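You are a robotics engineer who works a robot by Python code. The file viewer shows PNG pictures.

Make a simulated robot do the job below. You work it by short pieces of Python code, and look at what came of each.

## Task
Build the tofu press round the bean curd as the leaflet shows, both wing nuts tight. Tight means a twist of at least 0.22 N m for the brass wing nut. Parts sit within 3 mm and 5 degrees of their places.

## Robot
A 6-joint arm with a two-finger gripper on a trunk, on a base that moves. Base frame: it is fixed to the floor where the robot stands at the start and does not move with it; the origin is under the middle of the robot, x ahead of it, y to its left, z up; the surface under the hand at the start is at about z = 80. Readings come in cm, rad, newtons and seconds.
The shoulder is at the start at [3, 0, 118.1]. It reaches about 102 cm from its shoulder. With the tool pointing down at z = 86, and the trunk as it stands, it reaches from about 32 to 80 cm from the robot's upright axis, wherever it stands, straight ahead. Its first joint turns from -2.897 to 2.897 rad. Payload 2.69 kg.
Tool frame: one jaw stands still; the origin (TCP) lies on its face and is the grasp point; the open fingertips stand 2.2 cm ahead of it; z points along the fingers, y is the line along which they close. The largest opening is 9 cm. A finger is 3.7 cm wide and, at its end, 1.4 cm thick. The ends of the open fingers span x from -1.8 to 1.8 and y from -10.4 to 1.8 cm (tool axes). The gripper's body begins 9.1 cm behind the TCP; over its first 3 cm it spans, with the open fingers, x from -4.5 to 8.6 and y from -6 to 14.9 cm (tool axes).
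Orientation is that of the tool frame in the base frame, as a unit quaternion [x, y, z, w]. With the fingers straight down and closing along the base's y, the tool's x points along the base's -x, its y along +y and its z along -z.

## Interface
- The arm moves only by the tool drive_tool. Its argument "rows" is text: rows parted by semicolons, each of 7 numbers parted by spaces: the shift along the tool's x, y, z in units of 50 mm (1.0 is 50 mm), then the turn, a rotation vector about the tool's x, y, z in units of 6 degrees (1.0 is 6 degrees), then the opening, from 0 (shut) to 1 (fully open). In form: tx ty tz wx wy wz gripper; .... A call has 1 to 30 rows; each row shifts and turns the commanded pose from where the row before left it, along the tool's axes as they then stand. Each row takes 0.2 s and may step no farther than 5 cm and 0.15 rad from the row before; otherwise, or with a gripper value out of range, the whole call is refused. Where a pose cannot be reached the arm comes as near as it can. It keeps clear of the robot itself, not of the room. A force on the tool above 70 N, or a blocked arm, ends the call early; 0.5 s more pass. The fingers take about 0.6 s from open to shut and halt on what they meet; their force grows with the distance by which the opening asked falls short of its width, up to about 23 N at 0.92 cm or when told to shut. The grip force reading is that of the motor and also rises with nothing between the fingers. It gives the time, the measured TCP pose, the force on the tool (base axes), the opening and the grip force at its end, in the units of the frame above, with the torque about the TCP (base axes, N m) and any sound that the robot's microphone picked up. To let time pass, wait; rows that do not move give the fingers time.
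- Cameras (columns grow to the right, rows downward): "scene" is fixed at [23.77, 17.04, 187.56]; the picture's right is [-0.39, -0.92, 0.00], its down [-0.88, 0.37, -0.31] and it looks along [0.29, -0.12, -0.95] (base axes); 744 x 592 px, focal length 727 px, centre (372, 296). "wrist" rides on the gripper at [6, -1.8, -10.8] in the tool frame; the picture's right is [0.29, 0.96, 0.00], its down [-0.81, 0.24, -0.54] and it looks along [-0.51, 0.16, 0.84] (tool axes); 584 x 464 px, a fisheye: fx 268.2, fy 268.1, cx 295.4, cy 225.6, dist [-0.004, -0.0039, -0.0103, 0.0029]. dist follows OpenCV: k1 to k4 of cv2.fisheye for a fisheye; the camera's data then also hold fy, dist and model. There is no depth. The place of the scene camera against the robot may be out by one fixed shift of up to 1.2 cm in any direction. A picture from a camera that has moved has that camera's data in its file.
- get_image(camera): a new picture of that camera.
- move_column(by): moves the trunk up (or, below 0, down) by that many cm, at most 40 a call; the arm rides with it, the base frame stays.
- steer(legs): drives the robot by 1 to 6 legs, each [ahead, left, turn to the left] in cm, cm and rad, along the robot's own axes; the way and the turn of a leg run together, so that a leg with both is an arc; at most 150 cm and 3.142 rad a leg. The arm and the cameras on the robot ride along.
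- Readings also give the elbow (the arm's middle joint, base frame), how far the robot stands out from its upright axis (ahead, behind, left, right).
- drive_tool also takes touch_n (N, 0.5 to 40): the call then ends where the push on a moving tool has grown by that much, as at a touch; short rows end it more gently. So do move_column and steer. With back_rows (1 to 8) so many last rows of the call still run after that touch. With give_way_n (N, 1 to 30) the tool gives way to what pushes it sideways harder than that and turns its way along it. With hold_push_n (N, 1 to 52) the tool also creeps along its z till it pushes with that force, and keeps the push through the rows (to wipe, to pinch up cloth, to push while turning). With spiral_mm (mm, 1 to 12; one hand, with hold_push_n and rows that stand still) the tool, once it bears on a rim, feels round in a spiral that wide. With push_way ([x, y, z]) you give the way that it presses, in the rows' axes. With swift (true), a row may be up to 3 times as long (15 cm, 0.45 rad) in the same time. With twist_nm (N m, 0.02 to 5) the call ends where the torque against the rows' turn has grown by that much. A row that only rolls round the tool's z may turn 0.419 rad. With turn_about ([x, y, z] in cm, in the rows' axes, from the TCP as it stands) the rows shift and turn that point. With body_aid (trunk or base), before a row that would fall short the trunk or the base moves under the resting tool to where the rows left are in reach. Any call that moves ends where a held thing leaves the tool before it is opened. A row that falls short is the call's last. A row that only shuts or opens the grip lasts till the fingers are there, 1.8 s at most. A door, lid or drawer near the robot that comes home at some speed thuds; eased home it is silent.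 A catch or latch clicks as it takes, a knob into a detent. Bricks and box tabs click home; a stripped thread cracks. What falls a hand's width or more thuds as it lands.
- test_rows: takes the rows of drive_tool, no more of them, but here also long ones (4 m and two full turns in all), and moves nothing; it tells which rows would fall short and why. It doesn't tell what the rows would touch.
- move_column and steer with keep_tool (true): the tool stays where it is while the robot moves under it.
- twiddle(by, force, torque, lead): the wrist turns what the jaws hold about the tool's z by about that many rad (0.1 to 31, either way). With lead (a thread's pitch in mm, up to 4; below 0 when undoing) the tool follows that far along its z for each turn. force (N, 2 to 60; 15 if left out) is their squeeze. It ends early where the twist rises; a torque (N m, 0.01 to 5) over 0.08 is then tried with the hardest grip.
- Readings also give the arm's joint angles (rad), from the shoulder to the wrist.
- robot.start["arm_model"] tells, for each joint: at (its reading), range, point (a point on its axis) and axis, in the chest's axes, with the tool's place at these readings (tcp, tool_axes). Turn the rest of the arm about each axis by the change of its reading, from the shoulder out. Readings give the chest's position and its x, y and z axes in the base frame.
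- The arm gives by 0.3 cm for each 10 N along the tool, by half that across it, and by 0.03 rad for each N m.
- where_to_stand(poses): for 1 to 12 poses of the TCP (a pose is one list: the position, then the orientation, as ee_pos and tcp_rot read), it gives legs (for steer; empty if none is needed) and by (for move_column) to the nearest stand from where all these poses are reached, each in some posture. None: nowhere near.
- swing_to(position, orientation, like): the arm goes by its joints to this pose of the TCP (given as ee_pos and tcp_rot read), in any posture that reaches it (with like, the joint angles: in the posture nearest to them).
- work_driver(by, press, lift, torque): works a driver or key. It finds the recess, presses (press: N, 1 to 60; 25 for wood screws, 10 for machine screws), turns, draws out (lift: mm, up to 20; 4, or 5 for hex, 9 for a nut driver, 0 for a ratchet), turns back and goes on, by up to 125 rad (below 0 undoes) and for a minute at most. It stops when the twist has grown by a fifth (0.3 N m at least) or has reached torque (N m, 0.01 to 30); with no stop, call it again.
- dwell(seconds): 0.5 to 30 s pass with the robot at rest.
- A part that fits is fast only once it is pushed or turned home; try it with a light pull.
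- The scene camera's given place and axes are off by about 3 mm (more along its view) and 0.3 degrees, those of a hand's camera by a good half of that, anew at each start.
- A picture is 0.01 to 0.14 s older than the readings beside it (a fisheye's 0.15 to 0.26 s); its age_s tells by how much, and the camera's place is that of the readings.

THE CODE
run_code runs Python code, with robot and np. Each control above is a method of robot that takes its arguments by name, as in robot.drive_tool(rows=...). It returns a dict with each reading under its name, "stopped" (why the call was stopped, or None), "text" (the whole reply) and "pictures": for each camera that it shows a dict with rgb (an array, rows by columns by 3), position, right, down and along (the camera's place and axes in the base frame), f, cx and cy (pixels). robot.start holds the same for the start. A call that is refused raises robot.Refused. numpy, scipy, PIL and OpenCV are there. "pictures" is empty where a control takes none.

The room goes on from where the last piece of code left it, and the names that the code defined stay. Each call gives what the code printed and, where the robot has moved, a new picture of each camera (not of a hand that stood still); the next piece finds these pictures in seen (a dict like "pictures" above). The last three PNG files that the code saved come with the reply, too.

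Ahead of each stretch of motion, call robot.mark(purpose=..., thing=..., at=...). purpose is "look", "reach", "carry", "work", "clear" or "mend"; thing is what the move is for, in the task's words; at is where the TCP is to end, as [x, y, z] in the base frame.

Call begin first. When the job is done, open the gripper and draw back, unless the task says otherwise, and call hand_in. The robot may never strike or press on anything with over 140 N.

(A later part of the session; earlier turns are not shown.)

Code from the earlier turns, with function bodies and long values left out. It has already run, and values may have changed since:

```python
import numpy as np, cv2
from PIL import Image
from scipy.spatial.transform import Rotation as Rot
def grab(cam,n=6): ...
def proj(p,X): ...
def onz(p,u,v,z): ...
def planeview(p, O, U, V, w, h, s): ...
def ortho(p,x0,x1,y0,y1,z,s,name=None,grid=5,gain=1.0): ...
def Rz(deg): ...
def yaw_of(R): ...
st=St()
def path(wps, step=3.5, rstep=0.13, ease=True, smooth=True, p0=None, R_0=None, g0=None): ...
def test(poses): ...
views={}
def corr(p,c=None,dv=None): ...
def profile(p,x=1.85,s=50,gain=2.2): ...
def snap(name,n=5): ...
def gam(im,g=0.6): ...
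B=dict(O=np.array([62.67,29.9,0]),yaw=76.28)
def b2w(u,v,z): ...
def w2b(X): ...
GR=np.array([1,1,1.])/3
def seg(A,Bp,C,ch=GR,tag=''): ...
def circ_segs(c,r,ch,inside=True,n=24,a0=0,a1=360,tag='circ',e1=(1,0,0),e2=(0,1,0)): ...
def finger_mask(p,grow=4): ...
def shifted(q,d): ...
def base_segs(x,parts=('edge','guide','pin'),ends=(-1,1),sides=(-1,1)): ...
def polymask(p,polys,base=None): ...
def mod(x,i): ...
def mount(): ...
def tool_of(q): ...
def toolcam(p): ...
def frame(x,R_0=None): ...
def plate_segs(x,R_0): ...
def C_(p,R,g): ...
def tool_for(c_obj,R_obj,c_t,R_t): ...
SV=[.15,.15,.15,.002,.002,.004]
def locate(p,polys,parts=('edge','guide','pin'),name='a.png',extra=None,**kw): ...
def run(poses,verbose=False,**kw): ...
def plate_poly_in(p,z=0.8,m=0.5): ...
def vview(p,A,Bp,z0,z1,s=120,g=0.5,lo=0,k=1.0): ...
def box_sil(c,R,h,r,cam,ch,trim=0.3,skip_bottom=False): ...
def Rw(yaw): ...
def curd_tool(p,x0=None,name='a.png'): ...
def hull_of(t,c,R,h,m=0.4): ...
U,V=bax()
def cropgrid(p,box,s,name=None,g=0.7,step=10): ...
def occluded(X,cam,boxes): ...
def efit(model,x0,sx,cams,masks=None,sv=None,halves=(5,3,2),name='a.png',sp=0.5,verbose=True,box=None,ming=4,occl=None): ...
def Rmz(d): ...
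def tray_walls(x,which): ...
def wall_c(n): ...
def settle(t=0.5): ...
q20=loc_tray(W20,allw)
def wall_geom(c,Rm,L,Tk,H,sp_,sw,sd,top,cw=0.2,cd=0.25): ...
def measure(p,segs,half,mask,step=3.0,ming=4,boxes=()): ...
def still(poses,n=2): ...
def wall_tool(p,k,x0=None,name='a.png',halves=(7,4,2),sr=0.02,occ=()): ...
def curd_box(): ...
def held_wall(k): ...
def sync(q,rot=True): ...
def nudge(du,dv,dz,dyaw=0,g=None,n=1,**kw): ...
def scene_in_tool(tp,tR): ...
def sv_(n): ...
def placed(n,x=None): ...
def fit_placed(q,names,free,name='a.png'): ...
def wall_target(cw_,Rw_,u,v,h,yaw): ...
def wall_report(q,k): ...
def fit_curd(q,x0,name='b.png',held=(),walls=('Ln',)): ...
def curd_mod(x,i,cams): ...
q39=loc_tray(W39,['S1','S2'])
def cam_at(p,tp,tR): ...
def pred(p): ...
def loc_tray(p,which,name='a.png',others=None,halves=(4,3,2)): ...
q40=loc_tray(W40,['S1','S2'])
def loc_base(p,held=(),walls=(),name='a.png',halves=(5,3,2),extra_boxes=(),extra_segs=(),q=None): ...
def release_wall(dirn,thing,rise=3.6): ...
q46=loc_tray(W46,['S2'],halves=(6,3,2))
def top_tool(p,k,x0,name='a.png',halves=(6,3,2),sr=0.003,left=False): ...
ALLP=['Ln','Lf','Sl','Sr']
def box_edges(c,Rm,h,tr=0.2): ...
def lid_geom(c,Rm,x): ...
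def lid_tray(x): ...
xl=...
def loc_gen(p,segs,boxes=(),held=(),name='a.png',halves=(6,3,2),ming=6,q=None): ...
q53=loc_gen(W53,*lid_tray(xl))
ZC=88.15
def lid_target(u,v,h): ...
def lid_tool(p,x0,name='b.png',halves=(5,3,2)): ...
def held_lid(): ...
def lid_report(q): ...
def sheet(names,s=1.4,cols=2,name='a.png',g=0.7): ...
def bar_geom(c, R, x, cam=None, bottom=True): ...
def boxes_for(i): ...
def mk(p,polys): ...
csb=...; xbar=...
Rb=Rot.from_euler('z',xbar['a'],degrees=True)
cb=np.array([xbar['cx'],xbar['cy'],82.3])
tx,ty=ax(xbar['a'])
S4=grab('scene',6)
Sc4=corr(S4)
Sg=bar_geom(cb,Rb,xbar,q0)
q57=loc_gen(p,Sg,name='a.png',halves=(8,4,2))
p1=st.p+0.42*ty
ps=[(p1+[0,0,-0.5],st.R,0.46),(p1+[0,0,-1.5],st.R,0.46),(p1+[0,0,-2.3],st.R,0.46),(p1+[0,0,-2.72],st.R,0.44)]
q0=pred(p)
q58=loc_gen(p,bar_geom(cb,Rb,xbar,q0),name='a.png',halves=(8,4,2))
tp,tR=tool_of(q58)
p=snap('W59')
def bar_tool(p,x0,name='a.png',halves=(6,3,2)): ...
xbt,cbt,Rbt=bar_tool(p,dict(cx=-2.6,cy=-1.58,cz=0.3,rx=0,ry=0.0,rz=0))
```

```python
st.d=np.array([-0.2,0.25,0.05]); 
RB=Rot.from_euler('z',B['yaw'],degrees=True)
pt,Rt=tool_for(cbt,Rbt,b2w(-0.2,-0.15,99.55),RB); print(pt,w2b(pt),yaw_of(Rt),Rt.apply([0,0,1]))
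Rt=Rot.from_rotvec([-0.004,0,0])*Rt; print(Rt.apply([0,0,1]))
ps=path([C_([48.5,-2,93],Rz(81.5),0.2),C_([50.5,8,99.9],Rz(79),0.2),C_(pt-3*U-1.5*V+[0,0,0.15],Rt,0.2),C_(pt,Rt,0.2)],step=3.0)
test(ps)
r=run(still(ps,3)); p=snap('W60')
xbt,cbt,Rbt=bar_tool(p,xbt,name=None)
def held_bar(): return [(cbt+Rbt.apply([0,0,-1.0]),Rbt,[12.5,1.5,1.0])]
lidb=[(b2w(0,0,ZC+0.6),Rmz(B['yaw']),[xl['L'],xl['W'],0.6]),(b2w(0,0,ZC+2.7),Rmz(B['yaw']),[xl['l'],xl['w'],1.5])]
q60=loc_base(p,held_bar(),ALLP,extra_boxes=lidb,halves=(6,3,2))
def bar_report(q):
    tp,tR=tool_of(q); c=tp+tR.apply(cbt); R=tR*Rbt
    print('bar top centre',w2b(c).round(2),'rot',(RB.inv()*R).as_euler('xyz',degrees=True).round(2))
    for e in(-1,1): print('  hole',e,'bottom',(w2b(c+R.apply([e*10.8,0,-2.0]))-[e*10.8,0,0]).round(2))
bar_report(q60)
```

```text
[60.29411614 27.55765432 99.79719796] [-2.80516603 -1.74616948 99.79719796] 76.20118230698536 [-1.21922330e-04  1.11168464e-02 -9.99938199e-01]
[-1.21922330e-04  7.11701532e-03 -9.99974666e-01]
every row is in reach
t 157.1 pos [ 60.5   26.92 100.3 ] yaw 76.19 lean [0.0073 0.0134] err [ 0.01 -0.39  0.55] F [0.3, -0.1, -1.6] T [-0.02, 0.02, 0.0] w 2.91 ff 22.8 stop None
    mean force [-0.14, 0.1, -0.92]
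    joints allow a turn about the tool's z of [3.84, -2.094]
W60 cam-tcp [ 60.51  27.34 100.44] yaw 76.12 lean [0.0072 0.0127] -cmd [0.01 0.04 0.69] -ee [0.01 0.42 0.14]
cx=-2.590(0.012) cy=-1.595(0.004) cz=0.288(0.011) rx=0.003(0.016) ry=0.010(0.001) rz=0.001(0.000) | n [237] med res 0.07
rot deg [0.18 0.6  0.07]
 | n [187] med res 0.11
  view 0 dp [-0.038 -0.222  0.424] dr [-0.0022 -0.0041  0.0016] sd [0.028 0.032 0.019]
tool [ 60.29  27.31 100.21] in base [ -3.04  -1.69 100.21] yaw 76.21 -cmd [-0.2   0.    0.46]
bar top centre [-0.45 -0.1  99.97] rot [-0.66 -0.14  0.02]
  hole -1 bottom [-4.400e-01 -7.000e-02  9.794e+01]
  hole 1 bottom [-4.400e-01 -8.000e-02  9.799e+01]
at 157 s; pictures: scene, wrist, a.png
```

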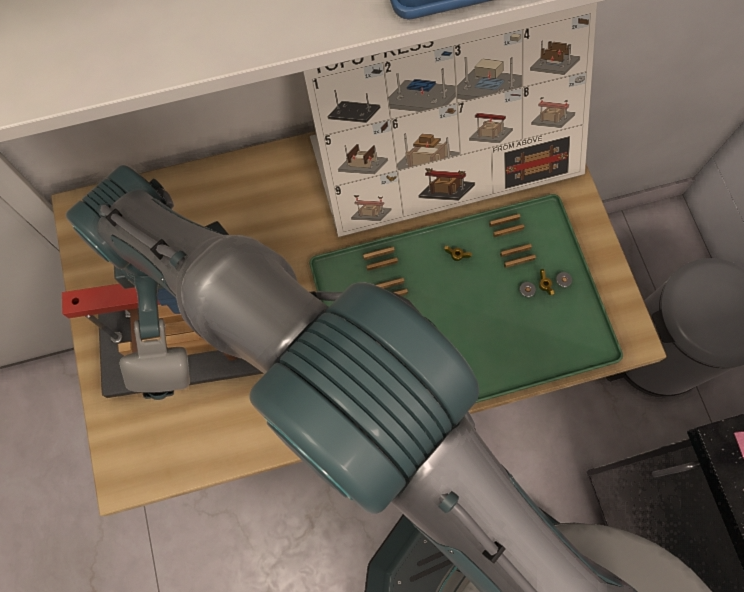

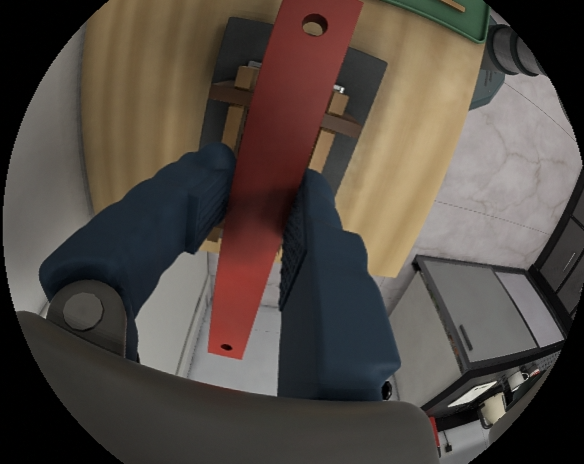

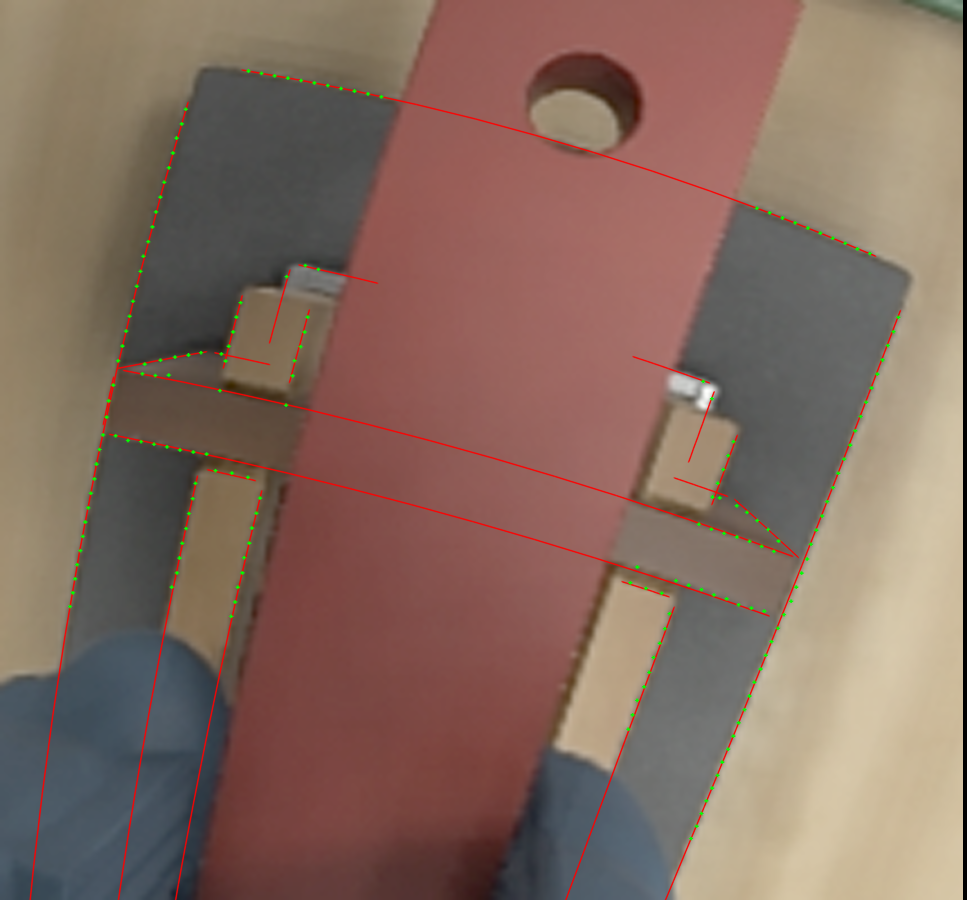

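```python
sync(q60,rot=False)
r=nudge(0.42,0.07,-0.75,n=2); p=snap('W61')
q61=loc_base(p,held_bar(),ALLP,extra_boxes=lidb,halves=(6,3,2),name=None); bar_report(q61)
def show_hole(p,q,name='a.png'):
    t=toolcam(p); u=proj(t,cbt+Rbt.apply([-10.8,0,-1.0])); b=(int(u[0])-25,0,int(u[0])+25,55); s=16
    im=cv2.resize(gam(p['rgb'][b[1]:b[3],b[0]:b[2]]),None,fx=s,fy=s,interpolation=cv2.INTER_CUBIC); a=np.linspace(0,2*np.pi,60)
    for r_,z in((0.3,96.85),(0.4,96.75)):
        P=proj(q,b2w(-10.8,0,z)+r_*np.c_[np.cos(a),np.sin(a),0*a]); 
        for w in ((P-b[:2]+.5)*s-.5): cv2.circle(im,(int(w[0]),int(w[1])),1,(0,255,0),-1)
    Image.fromarray(im).save(name)
show_hole(p,q61)
```

```text
t 158.0 pos [60.5  27.49 99.7 ] yaw 76.19 lean [0.0073 0.0134] err [-0.16 -0.21  0.7 ] F [1.3, 0.7, -1.6] T [-0.04, 0.02, 0.01] w 2.91 ff 22.9 stop None
    mean force [-0.37, -0.18, -1.45]
    joints allow a turn about the tool's z of [3.84, -2.094]
joints [-0.443, 0.782, 0.0, 1.466, 0.01, 0.88, -0.894]
W61 cam-tcp [60.74 27.63 99.7 ] yaw 76.21 lean [0.0048 0.011 ] -cmd [ 0.08 -0.06  0.7 ] -ee [ 0.24  0.14 -0.  ]
 | n [202] med res 0.13
  view 0 dp [-0.083  0.002  0.071] dr [-0.0008 -0.0055  0.0004] sd [0.026 0.029 0.018]
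tool [60.43 27.7  99.52] in base [-2.64 -1.65 99.52] yaw 76.24 -cmd [-0.23 -0.    0.52]
bar top centre [-4.000e-02 -5.000e-02  9.928e+01] rot [-0.61 -0.11  0.05]
  hole -1 bottom [-4.000e-02 -2.000e-02  9.726e+01]
  hole 1 bottom [-4.00e-02 -4.00e-02  9.73e+01]
at 158 s; pictures: scene, wrist, a.png
```

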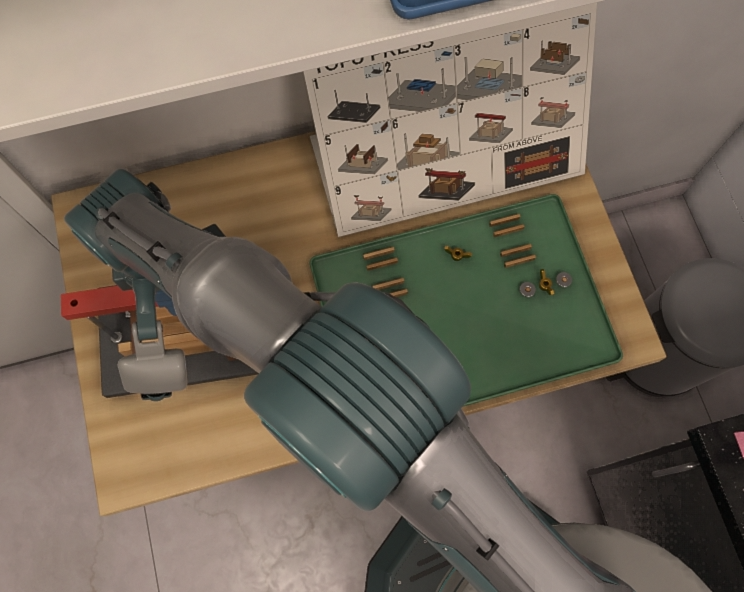

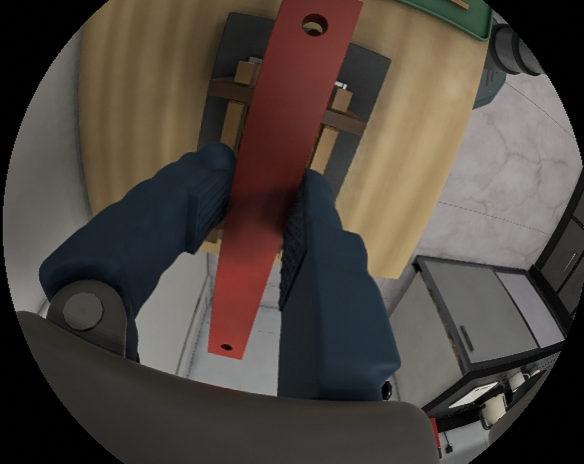

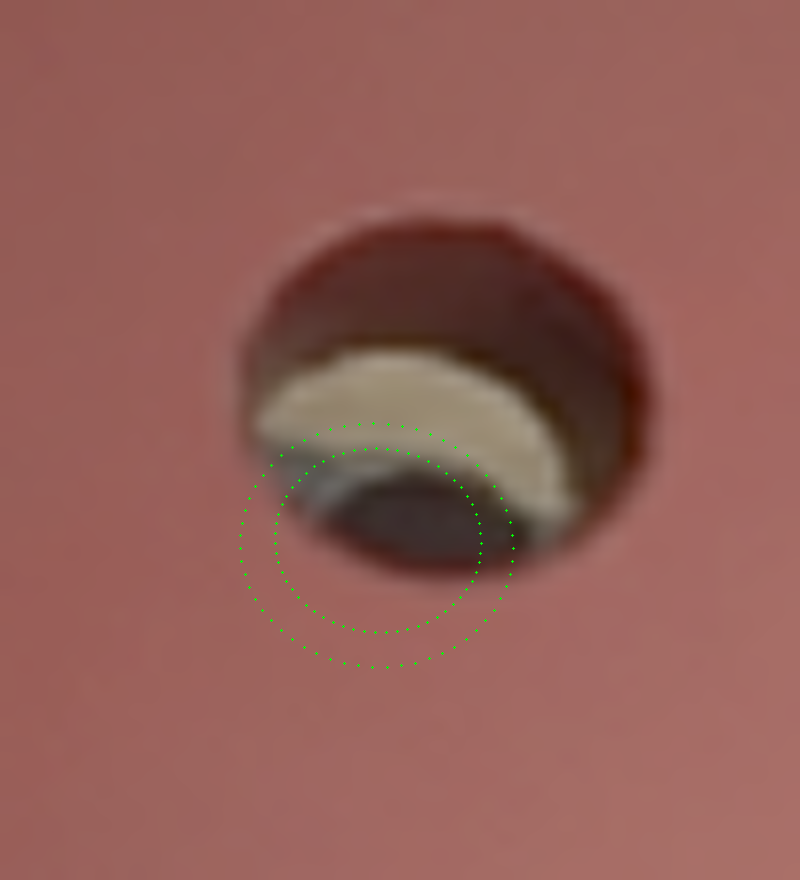

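```python
X=onz(q61,*(np.array([425,567])/16+[int(proj(toolcam(p),cbt+Rbt.apply([-10.8,0,-1.0]))[0])-25,0]-0.5+0.5/16),96.85); print('rod tip from pick',w2b(X).round(3))
# rods in the stored, located views
def rod_segs(u,v,cam,z0=90,z1=96.5,r=0.39,tu=0,tv=0):
    S=[]; A=b2w(u+tu*(z0-96.85),v+tv*(z0-96.85),z0); Bp=b2w(u+tu*(z1-96.85),v+tv*(z1-96.85),z1); n=(cam['position']-A)[:2]; n=np.r_[n/np.linalg.norm(n),0]; t=np.array([-n[1],n[0],0])
    return [seg(A+e*r*t,Bp+e*r*t,(A+Bp)/2,GR,'any') for e in(-1,1)]
for k,e in [('41',-1),('42',-1),('48',-1),('50',-1),('51',-1),('52',-1),('38',-1),('41',1),('42',1),('43',1),('44',1),('45',1),('48',1),('27',1),('54',1),('55',1)]:
    q=globals()['q'+k]; X=b2w(e*10.8,0,96); n=(q['position']-X)[:2]; n/=np.linalg.norm(n); t=np.array([-n[1],n[0],0]); tu,tv=t@U,t@V
    try:
        x,_=efit(lambda x,i:rod_segs(e*10.8+x['s']*tu,x['s']*tv,q,93.5,96.4,x['r']),dict(s=0,r=.39),dict(s=.3,r=.02),[q],halves=(5,3),name=None,verbose=False)
        print(k,e,'dir(u,v) %.2f %.2f'%(tu,tv),'s %.3f r %.3f'%(x['s'],x['r']))
    except Exception as ex: print(k,e,ex)
S5=corr(grab('scene',8)); im=cropgrid(S5,(55,280,135,350),14,None,step=1000)
a=np.linspace(0,2*np.pi,40); tp,tR=tool_of(q61); c=tp+tR.apply(cbt); R=tR*Rbt
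def dots(im,P,b,s,col=(0,255,0)):
    for w in ((P-np.array(b[:2])+.5)*s-.5): cv2.circle(im,(int(w[0]),int(w[1])),1,col,-1)
dots(im,proj(S5,c+R.apply(np.c_[10.8+.49*np.cos(a),.49*np.sin(a),0*a])),(55,280),14)
for s_ in rod_segs(10.8,0,S5,83,96.8): dots(im,proj(S5,s_[0]+(s_[1]-s_[0])*np.linspace(0,1,50)[:,None]),(55,280),14)
for s_ in bar_geom(c,R,xbar,S5):
    if s_[4] in('top','bot'): dots(im,proj(S5,s_[0]+(s_[1]-s_[0])*np.linspace(0,1,50)[:,None]),(55,280),14,(0,255,255))
Image.fromarray(im).save('a.png')
```

```text
rod tip from pick [-10.76   -0.154  96.85 ]
41 -1 dir(u,v) -0.37 -0.93 s -0.011 r 0.380
42 -1 dir(u,v) -0.38 -0.93 s -0.049 r 0.373
48 -1 dir(u,v) 0.68 -0.73 s 0.058 r 0.395
50 -1 dir(u,v) 0.72 -0.70 s 0.065 r 0.390
51 -1 dir(u,v) 0.71 -0.70 s 0.079 r 0.390
52 -1 dir(u,v) 0.71 -0.70 s 0.071 r 0.390
38 -1 dir(u,v) 0.17 -0.98 s -0.061 r 0.369
41 1 dir(u,v) -0.72 0.69 s 0.228 r 0.389
42 1 dir(u,v) -0.71 0.70 s -0.048 r 0.393
43 1 dir(u,v) -0.71 0.70 s -0.022 r 0.390
44 1 dir(u,v) -0.71 0.70 s 0.160 r 0.389
45 1 dir(u,v) -0.73 0.68 s 0.151 r 0.389
48 1 dir(u,v) 0.35 0.94 s 0.096 r 0.347
27 1 dir(u,v) -0.18 0.98 s 0.092 r 0.319
54 1 dir(u,v) 0.01 1.00 s -0.126 r 0.387
55 1 dir(u,v) 0.01 1.00 s -0.106 r 0.385
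at 158 s; pictures: a.png
```

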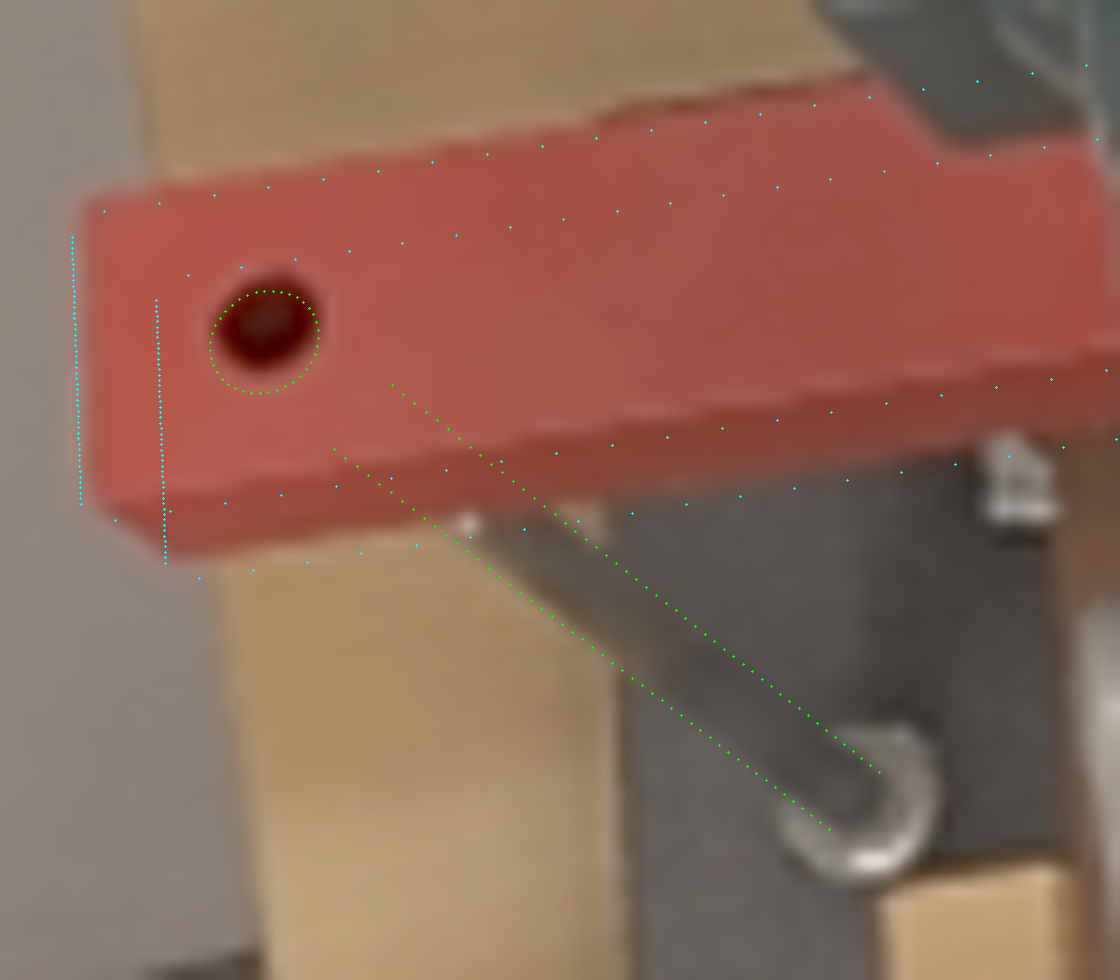

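```python
def left_check(q,S5=None):
    S5=S5 or corr(grab('scene',8)); tp,tR=tool_of(q); c=tp+tR.apply(cbt); R=tR*Rbt
    m=np.ones(S5['rgb'].shape[:2],bool); m[280:350,55:116]=False
    x,_=efit(lambda x,i:bar_geom(c+x['du']*U+x['dv']*V,R,xbar,S5),dict(du=0,dv=0),dict(du=.3,dv=.3),[S5],[m],halves=(4,2),name=None)
    print('left hole bottom',(w2b(c+x['du']*U+x['dv']*V+R.apply([10.8,0,-2]))-[10.8,0,0]).round(3))
left_check(q61,S5)
for e in(-1,1):
    x,_=efit(lambda x,i:rod_segs(e*10.8,x['s'],Sc4,92,96.4,x['r']),dict(s=0,r=.39),dict(s=.3,r=.03),[Sc4],halves=(3,2),name=None)
    x,_=efit(lambda x,i:circ_segs(b2w(e*10.8+x['u'],x['v'],96.8),x['r'],GR,n=16,tag='any',a0=-40 if e<0 else -20,a1=100 if e<0 else 120),dict(u=0,v=0,r=.38),dict(u=.3,v=.3,r=.02),[Sc4],halves=(2,2),name=None)
```

```text
du=-0.049(0.019) dv=0.177(0.010) | n [72] med res 0.12
left hole bottom [-8.6000e-02  1.3500e-01  9.7298e+01]
s=-0.427(0.155) r=0.388(0.027) | n [4] med res 0.62
Traceback (most recent call last):
  File "code99", line 9, in <module>
    x,_=efit(lambda x,i:circ_segs(b2w(e*10.8+x['u'],x['v'],96.8),x['r'],GR,n=16,tag='any',a0=-40 if e<0 else -20,a1=100 if e<0 else 120),dict(u=0,v=0,r=.38),dict(u=.3,v=.3,r=.02),[Sc4],halves=(2,2),name=None)
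        ~~~~^^^^^^^^^^^^^^^^^^^^^^^^^^^^^^^^^^^^^^^^^^^^^^^^^^^^^^^^^^^^^^^^^^^^^^^^^^^^^^^^^^^^^^^^^^^^^^^^^^^^^^^^^^^^^^^^^^^^^^^^^^^^^^^^^^^^^^^^^^^^^^^^^^^^^^^^^^^^^^^^^^^^^^^^^^^^^^^^^^^^^^^^^^^^^^^^^^^^
  File "code38", line 58, in efit
    sol=least_squares(f,(z-z0)/sg,diff_step=None,max_nfev=25,ftol=1e-4); z=z0+sol.x*sg
  File "code38", line 57, in f
    zz=z0+dz*sg; e=res(zz)/sp; return np.r_[np.sign(e)*np.sqrt(np.log1p(e*e)),dz]
                   ~~~^^^^
  File "code38", line 55, in res
    return np.concatenate(out)
           ~~~~~~~~~~~~~~^^^^^
ValueError: need at least one array to concatenate
at 158 s; pictures: none, as the robot has not moved
```

```python
r=nudge(0.07,-0.11,-0.3,n=1,touch_n=4); p=snap('W62')
q62=loc_base(p,held_bar(),ALLP,extra_boxes=lidb,halves=(6,3,2),name=None); bar_report(q62); left_check(q62); show_hole(p,q62)
```

```text
t 158.8 pos [60.39 27.59 99.34] yaw 76.19 lean [0.0073 0.0134] err [-0.18 -0.2   0.64] F [-0.4, -0.2, -0.7] T [-0.05, 0.02, -0.05] w 2.91 ff 23.0 stop None
    mean force [-0.34, -0.15, -0.75]
    joints allow a turn about the tool's z of [3.84, -2.094]
joints [-0.445, 0.784, 0.0, 1.473, 0.01, 0.871, -0.892]
W62 cam-tcp [60.37 27.73 99.36] yaw 76.25 lean [0.006  0.0116] -cmd [-0.2  -0.06  0.66] -ee [-0.02  0.14  0.02]
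 | n [206] med res 0.11
  view 0 dp [-0.101  0.01   0.101] dr [-0.0014 -0.005  -0.0001] sd [0.025 0.029 0.017]
tool [60.32 27.79 99.25] in base [-2.57 -1.77 99.25] yaw 76.24 -cmd [-0.25 -0.    0.55]
bar top centre [ 3.000e-02 -1.800e-01  9.901e+01] rot [-0.65 -0.12  0.05]
  hole -1 bottom [ 3.000e-02 -1.500e-01  9.698e+01]
  hole 1 bottom [ 3.000e-02 -1.700e-01  9.703e+01]
du=-0.115(0.019) dv=0.112(0.010) | n [71] med res 0.15
left hole bottom [-8.4000e-02 -5.9000e-02  9.7028e+01]
at 159 s; pictures: scene, wrist, a.png
```

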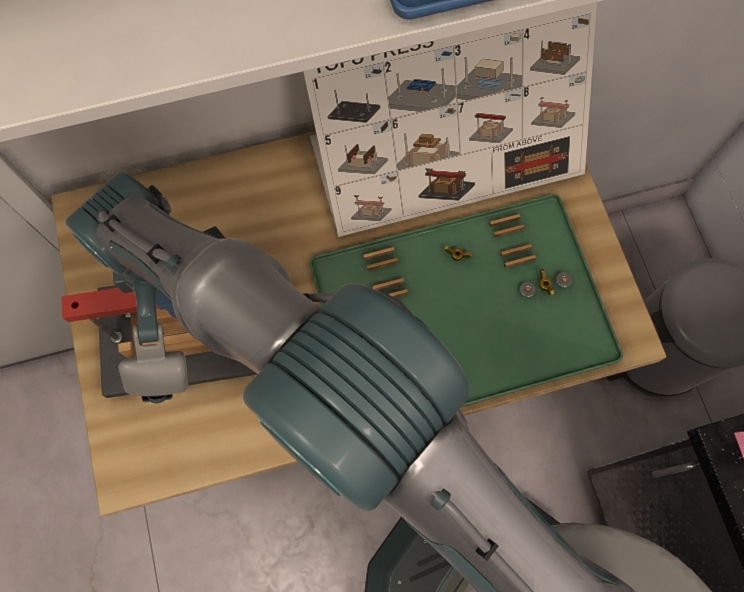

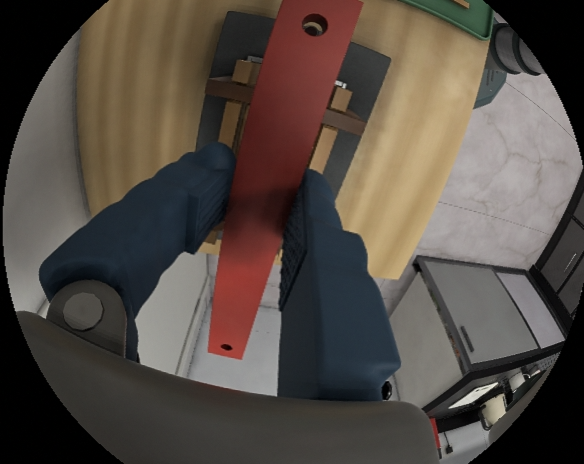

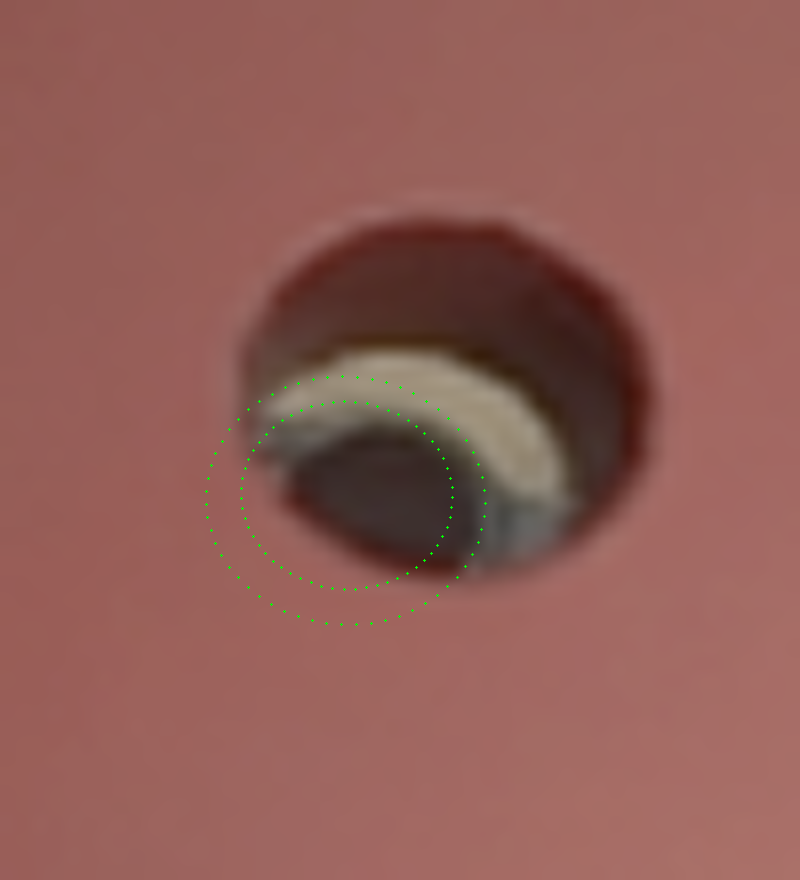

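```python
p0=st.p.copy(); zs=[0.2,0.4,0.7,1.2,1.7,2.2,2.7,3.2,3.7,4.1,4.35,4.55,4.75,4.95]
r=run([(p0-[0,0,z],st.R,st.g) for z in zs],touch_n=5); print('went',(p0-st.p).round(2)); settle(); p=snap('W63')
xbt2,cbt2,Rbt2=bar_tool(p,xbt,name=None)
q63=loc_base(p,held_bar(),ALLP,extra_boxes=lidb,halves=(6,3,2),name=None); bar_report(q63)
```

```text
t 162.2 pos [60.41 27.61 94.71] yaw 76.19 lean [0.007  0.0106] err [-0.16 -0.18  0.  ] F [2.2, -0.1, -0.3] T [0.02, 0.03, -0.08] w 2.91 ff 22.5 stop stopped in row 14: the force on the tool changed by as much as was asked; the commanded pose now lies on the row's line, as far along as the tool got
    joints allow a turn about the tool's z of [3.84, -2.094]
    stopped in row 14 the force on the tool changed by as much as was asked; the commanded pose now lies on the row's line, as far along as the tool got
went [0.   0.   3.99]
t 162.8 pos [60.41 27.61 94.72] yaw 76.19 lean [0.007  0.0106] err [-0.16 -0.18  0.01] F [2.3, -0.7, -1.0] T [-0.03, 0.02, -0.01] w 2.91 ff 22.3 stop None
    mean force [1.79, -0.5, -0.27]
W63 cam-tcp [60.62 27.73 94.68] yaw 76.13 lean [0.0056 0.0111] -cmd [ 0.05 -0.07 -0.03] -ee [ 0.21  0.12 -0.04]
cx=-2.641(0.011) cy=-1.598(0.004) cz=0.288(0.011) rx=0.000(0.016) ry=0.013(0.001) rz=0.001(0.000) | n [230] med res 0.07
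rot deg [0.01 0.75 0.05]
 | n [302] med res 0.17
  view 0 dp [-0.112  0.066 -0.536] dr [-0.0017 -0.0061  0.0003] sd [0.015 0.016 0.01 ]
tool [60.32 27.84 94.62] in base [-2.52 -1.79 94.62] yaw 76.15 -cmd [-0.25  0.05 -0.09]
bar top centre [ 7.000e-02 -1.900e-01  9.438e+01] rot [-0.7  -0.08 -0.04]
  hole -1 bottom [ 8.000e-02 -1.800e-01  9.236e+01]
  hole 1 bottom [ 8.000e-02 -1.600e-01  9.239e+01]
at 163 s; pictures: scene, wrist
```

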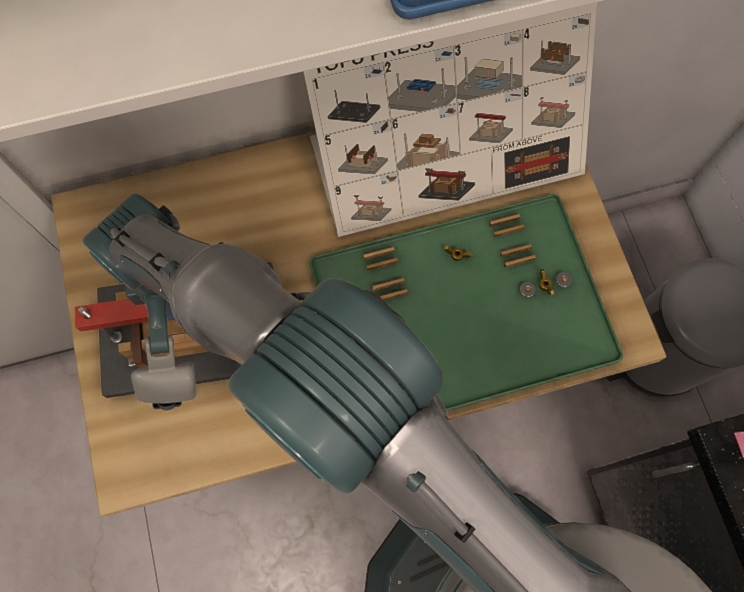

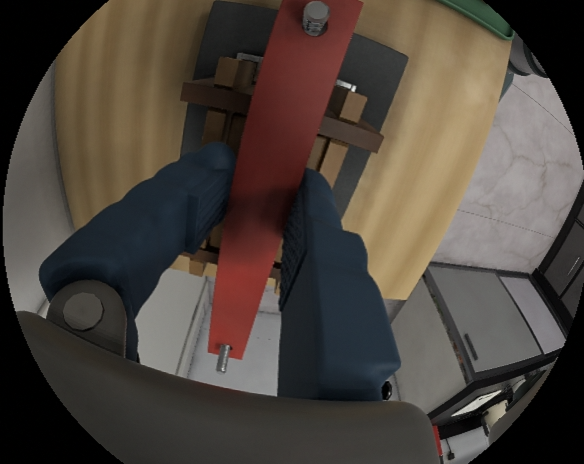

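```python
q29=csb[2]; q47=csb[4]; q40b=csb[3]; q53b=csb[5]
parts={'wa1':(48.35,-20.24),'wa2':(47.56,-26.21),'n1':(48.1,-23.27),'n2':(57.96,-12.7)}
def facing(q,X,half=2.2,s=60,g=0.6):
    d=X-q['position']; d/=np.linalg.norm(d); rt=np.cross(d,[0,0,1.]); rt/=np.linalg.norm(rt); dn=np.cross(d,rt)
    im=gam(planeview(q,X-half*rt-half*dn,rt,dn,2*half,2*half,s),g).copy(); return im,np.degrees(np.arcsin(-d[2]))
rowsI=[]
for n in ['wa1','wa2','n1']:
    T=[]
    for k,q in [('1',corr(views['W1'])),('29',q29),('39',q39),('46',q46),('47',q47),('53',q53),('S',S5)]:
        im,el=facing(q,np.r_[parts[n],81.0],2.1,60); im=im[:250,:250].copy(); cv2.putText(im,'%s %s el%.0f'%(n,k,el),(3,14),0,0.5,(255,255,0),1); T.append(im)
    rowsI.append(np.hstack(T))
T=[]
for k,q in [('1',corr(views['W1'])),('20',q20),('39',q39),('40',q40),('57',q57),('58',q58),('S',S5)]:
    im,el=facing(q,np.r_[parts['n2'],81.0],2.8,45); im=im[:250,:250].copy(); cv2.putText(im,'%s %s el%.0f'%('n2',k,el),(3,14),0,0.5,(255,255,0),1); T.append(im)
rowsI.append(np.hstack(T))
Image.fromarray(np.vstack(rowsI)).save('a.png')
```

```text
at 163 s; pictures: a.png
```

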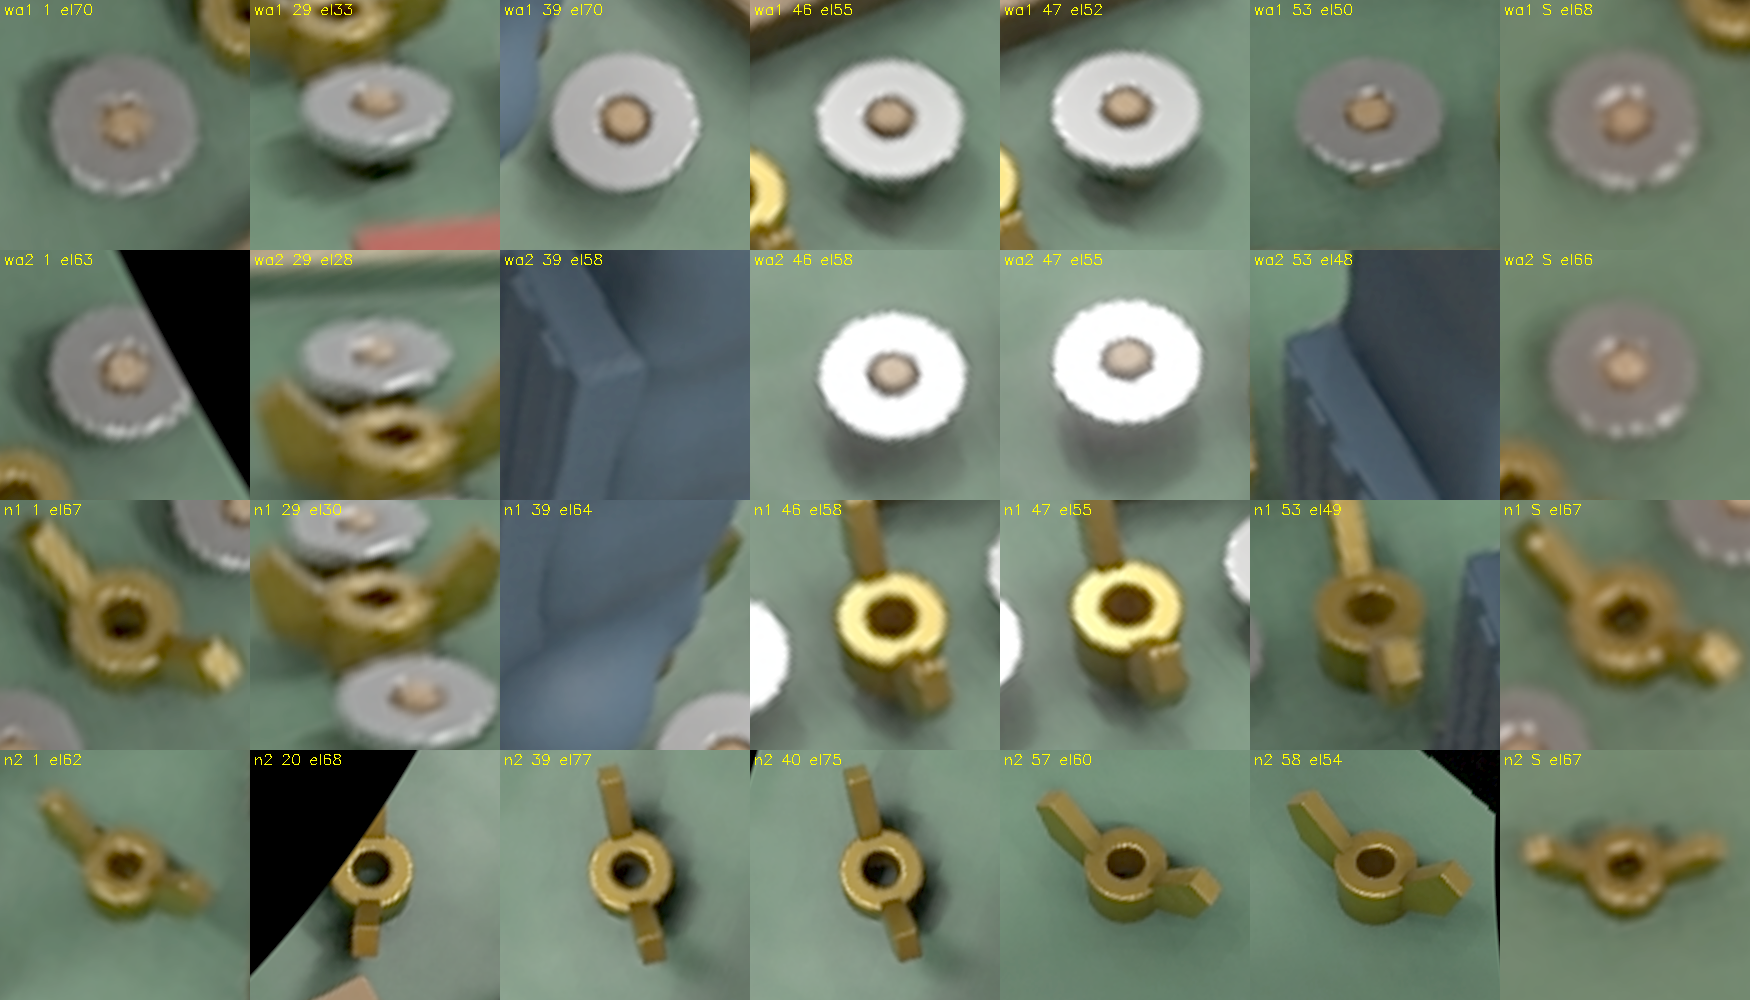

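```python
WG=np.array([0.6,-1,0.6])*1.5   # grey on green
YG=np.array([1,-0.3,-0.9])      # brass on green
def ring_sil(c,r,th,cam,ch,n=20,tag='circ'):
    # far half of the top rim, near half of the bottom rim
    d=cam['position']-c; a=np.degrees(np.arctan2(d[1],d[0]))
    return circ_segs(c,r,ch,n=n,a0=a+95,a1=a+265,tag=tag)+circ_segs(c-[0,0,th],r,ch,n=n,a0=a-85,a1=a+85,tag=tag)
def wa_model(x,q,names=('wa1','wa2')):
    S=[]
    for n in names:
        c=np.array([x[n+'x'],x[n+'y'],x['z']]); S+=ring_sil(c,x['r'],x['th'],q,WG)
        S+=circ_segs(c+[0,0,x['pz']],x['pr'],np.array([1,0,-1.]),n=12)
    return S
vs=[corr(views['W1']),q29,q39,q46,q47,q53,S5]
ms=[finger_mask(v) for v in vs]
xw=dict(xbar); xw.update(cz=82.3,wa1x=48.35,wa1y=-20.24,wa2x=47.56,wa2y=-26.21,z=81.25,r=1.2,th=0.2,pz=0.05,pr=0.33)
Rb0=Rb
def mdl(x,i):
    S=wa_model(x,vs[i],('wa1',) if i in(0,1,2,5) else('wa1','wa2'))
    if i<6: S+=bar_geom(cb,Rb,xbar,vs[i],bottom=False)
    return S
xw,csw=efit(mdl,xw,dict(wa1x=.2,wa1y=.2,wa2x=.2,wa2y=.2,z=.3,r=.1,th=.15,pz=.2,pr=.1),vs,ms,sv=[SV]*6+[None],halves=(3,2,1.5),name=None,ming=4)
T=[];a=np.linspace(0,2*np.pi,50)
for q in csw:
    c=np.array([xw['wa1x'],xw['wa1y'],xw['z']]); u=proj(q,c); b=(int(u[0])-20,int(u[1])-20,int(u[0])+20,int(u[1])+24); s=10
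    im=cv2.resize(gam(q['rgb'][b[1]:b[3],b[0]:b[2]]),None,fx=s,fy=s,interpolation=cv2.INTER_CUBIC)
    for r_,z in((xw['r'],0),(xw['r'],-xw['th']),(xw['pr'],xw['pz'])): dots(im,proj(q,c+np.c_[r_*np.cos(a),r_*np.sin(a),z+0*a]),b,s,(255,0,0))
    dots(im,proj(q,np.r_[c[:2],80.28]+np.c_[.6*np.cos(a),.6*np.sin(a),0*a]),b,s,(0,0,255))
    T.append(im)
T.append(np.zeros_like(T[0]))
Image.fromarray(np.vstack([np.hstack(T[:4]),np.hstack(T[4:])])).save('a.png')
```

```text
wa1x=48.345(0.008) wa1y=-20.178(0.009) wa2x=47.567(0.014) wa2y=-26.148(0.016) z=81.397(0.019) r=1.204(0.006) th=0.020(0.023) pz=0.040(0.016) pr=0.328(0.005) | n [181, 180, 100, 137, 137, 161, 104] med res 0.10
  view 0 dp [ 0.087 -0.031 -0.118] dr [-0.001   0.0003 -0.0002] sd [0.06  0.063 0.082]
  view 1 dp [-0.007 -0.037 -0.074] dr [ 0.0009  0.0002 -0.0001] sd [0.031 0.03  0.033]
  view 2 dp [-0.015  0.06   0.068] dr [-0.      0.0003 -0.0015] sd [0.038 0.04  0.047]
  view 3 dp [ 0.007 -0.205  0.353] dr [-0.      0.0011  0.0015] sd [0.049 0.049 0.047]
  view 4 dp [ 0.023  0.05  -0.061] dr [0.0001 0.0001 0.0013] sd [0.046 0.046 0.042]
  view 5 dp [ 0.056 -0.012 -0.007] dr [ 0.0013  0.0003 -0.004 ] sd [0.043 0.048 0.053]
at 163 s; pictures: a.png
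```

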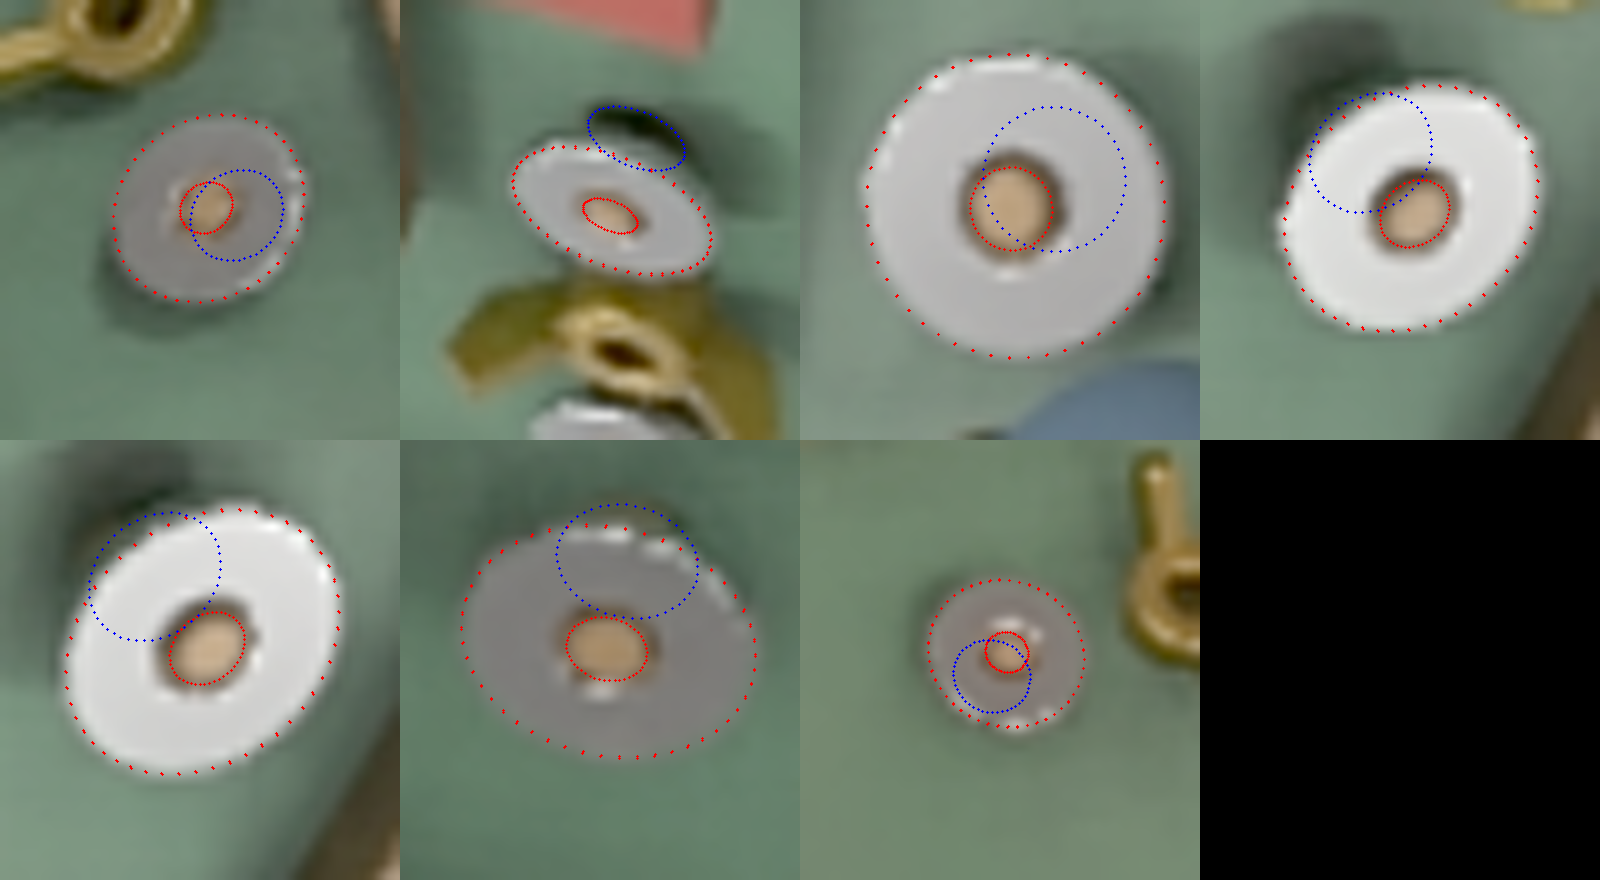

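```python
FL=80.3
vs=[csw[0],q39,q40,q57,q58,S5]
def nut_body(c,x,q):
    d=q['position']-c; a=np.degrees(np.arctan2(d[1],d[0]))
    return circ_segs(c,x['r'],YG,n=16,a0=a+100,a1=a+260)+circ_segs(c,x['ri'],GR,inside=False,n=16)+circ_segs(c-[0,0,x['h']],x['r'],YG,n=12,a0=a-60,a1=a+60)
xn=dict(x=57.96,y=-12.66,z=81.4,r=0.9,ri=0.42,h=1.1)
def mdl(x,i):
    S=nut_body(np.array([x['x'],x['y'],x['z']]),x,vs[i])
    if i<5: S+=bar_geom(cb,Rb,xbar,vs[i],bottom=False)
    return S
xn,csn=efit(mdl,xn,dict(x=.2,y=.2,z=.3,r=.1,ri=.1,h=.3),vs,None,sv=[SV]*5+[None],halves=(3,2,1.5),name=None,ming=4)
c2=np.array([xn['x'],xn['y'],xn['z']])
Image.fromarray(np.hstack([ortho(csn[i],c2[0]-3.5,c2[0]+3.5,c2[1]-3.5,c2[1]+3.5,82.3,80,grid=1,gain=1.5) for i in(1,2,4)])).save('a.png')
Image.fromarray(np.hstack([profile(views['W58'],x=x_,s=70)[450:,420:1100] for x_ in(1.2,1.85)])).save('b.png')
```

```text
x=58.020(0.022) y=-12.709(0.007) z=81.444(0.040) r=0.889(0.006) ri=0.431(0.005) h=1.152(0.026) | n [173, 98, 97, 287, 302, 43] med res 0.08
  view 0 dp [ 0.039  0.016 -0.103] dr [-0.0001  0.0003 -0.0003] sd [0.053 0.063 0.074]
  view 1 dp [-0.022  0.053  0.016] dr [-0.      0.0008 -0.0028] sd [0.039 0.039 0.035]
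  view 2 dp [-0.031  0.062  0.045] dr [ 0.0002  0.001  -0.0017] sd [0.034 0.034 0.028]
  view 3 dp [-0.002 -0.029 -0.025] dr [ 0.0017 -0.0001  0.    ] sd [0.023 0.019 0.017]
  view 4 dp [-0.02  -0.001  0.003] dr [-0.0002 -0.0018  0.    ] sd [0.019 0.014 0.014]
at 163 s; pictures: a.png, b.png
```

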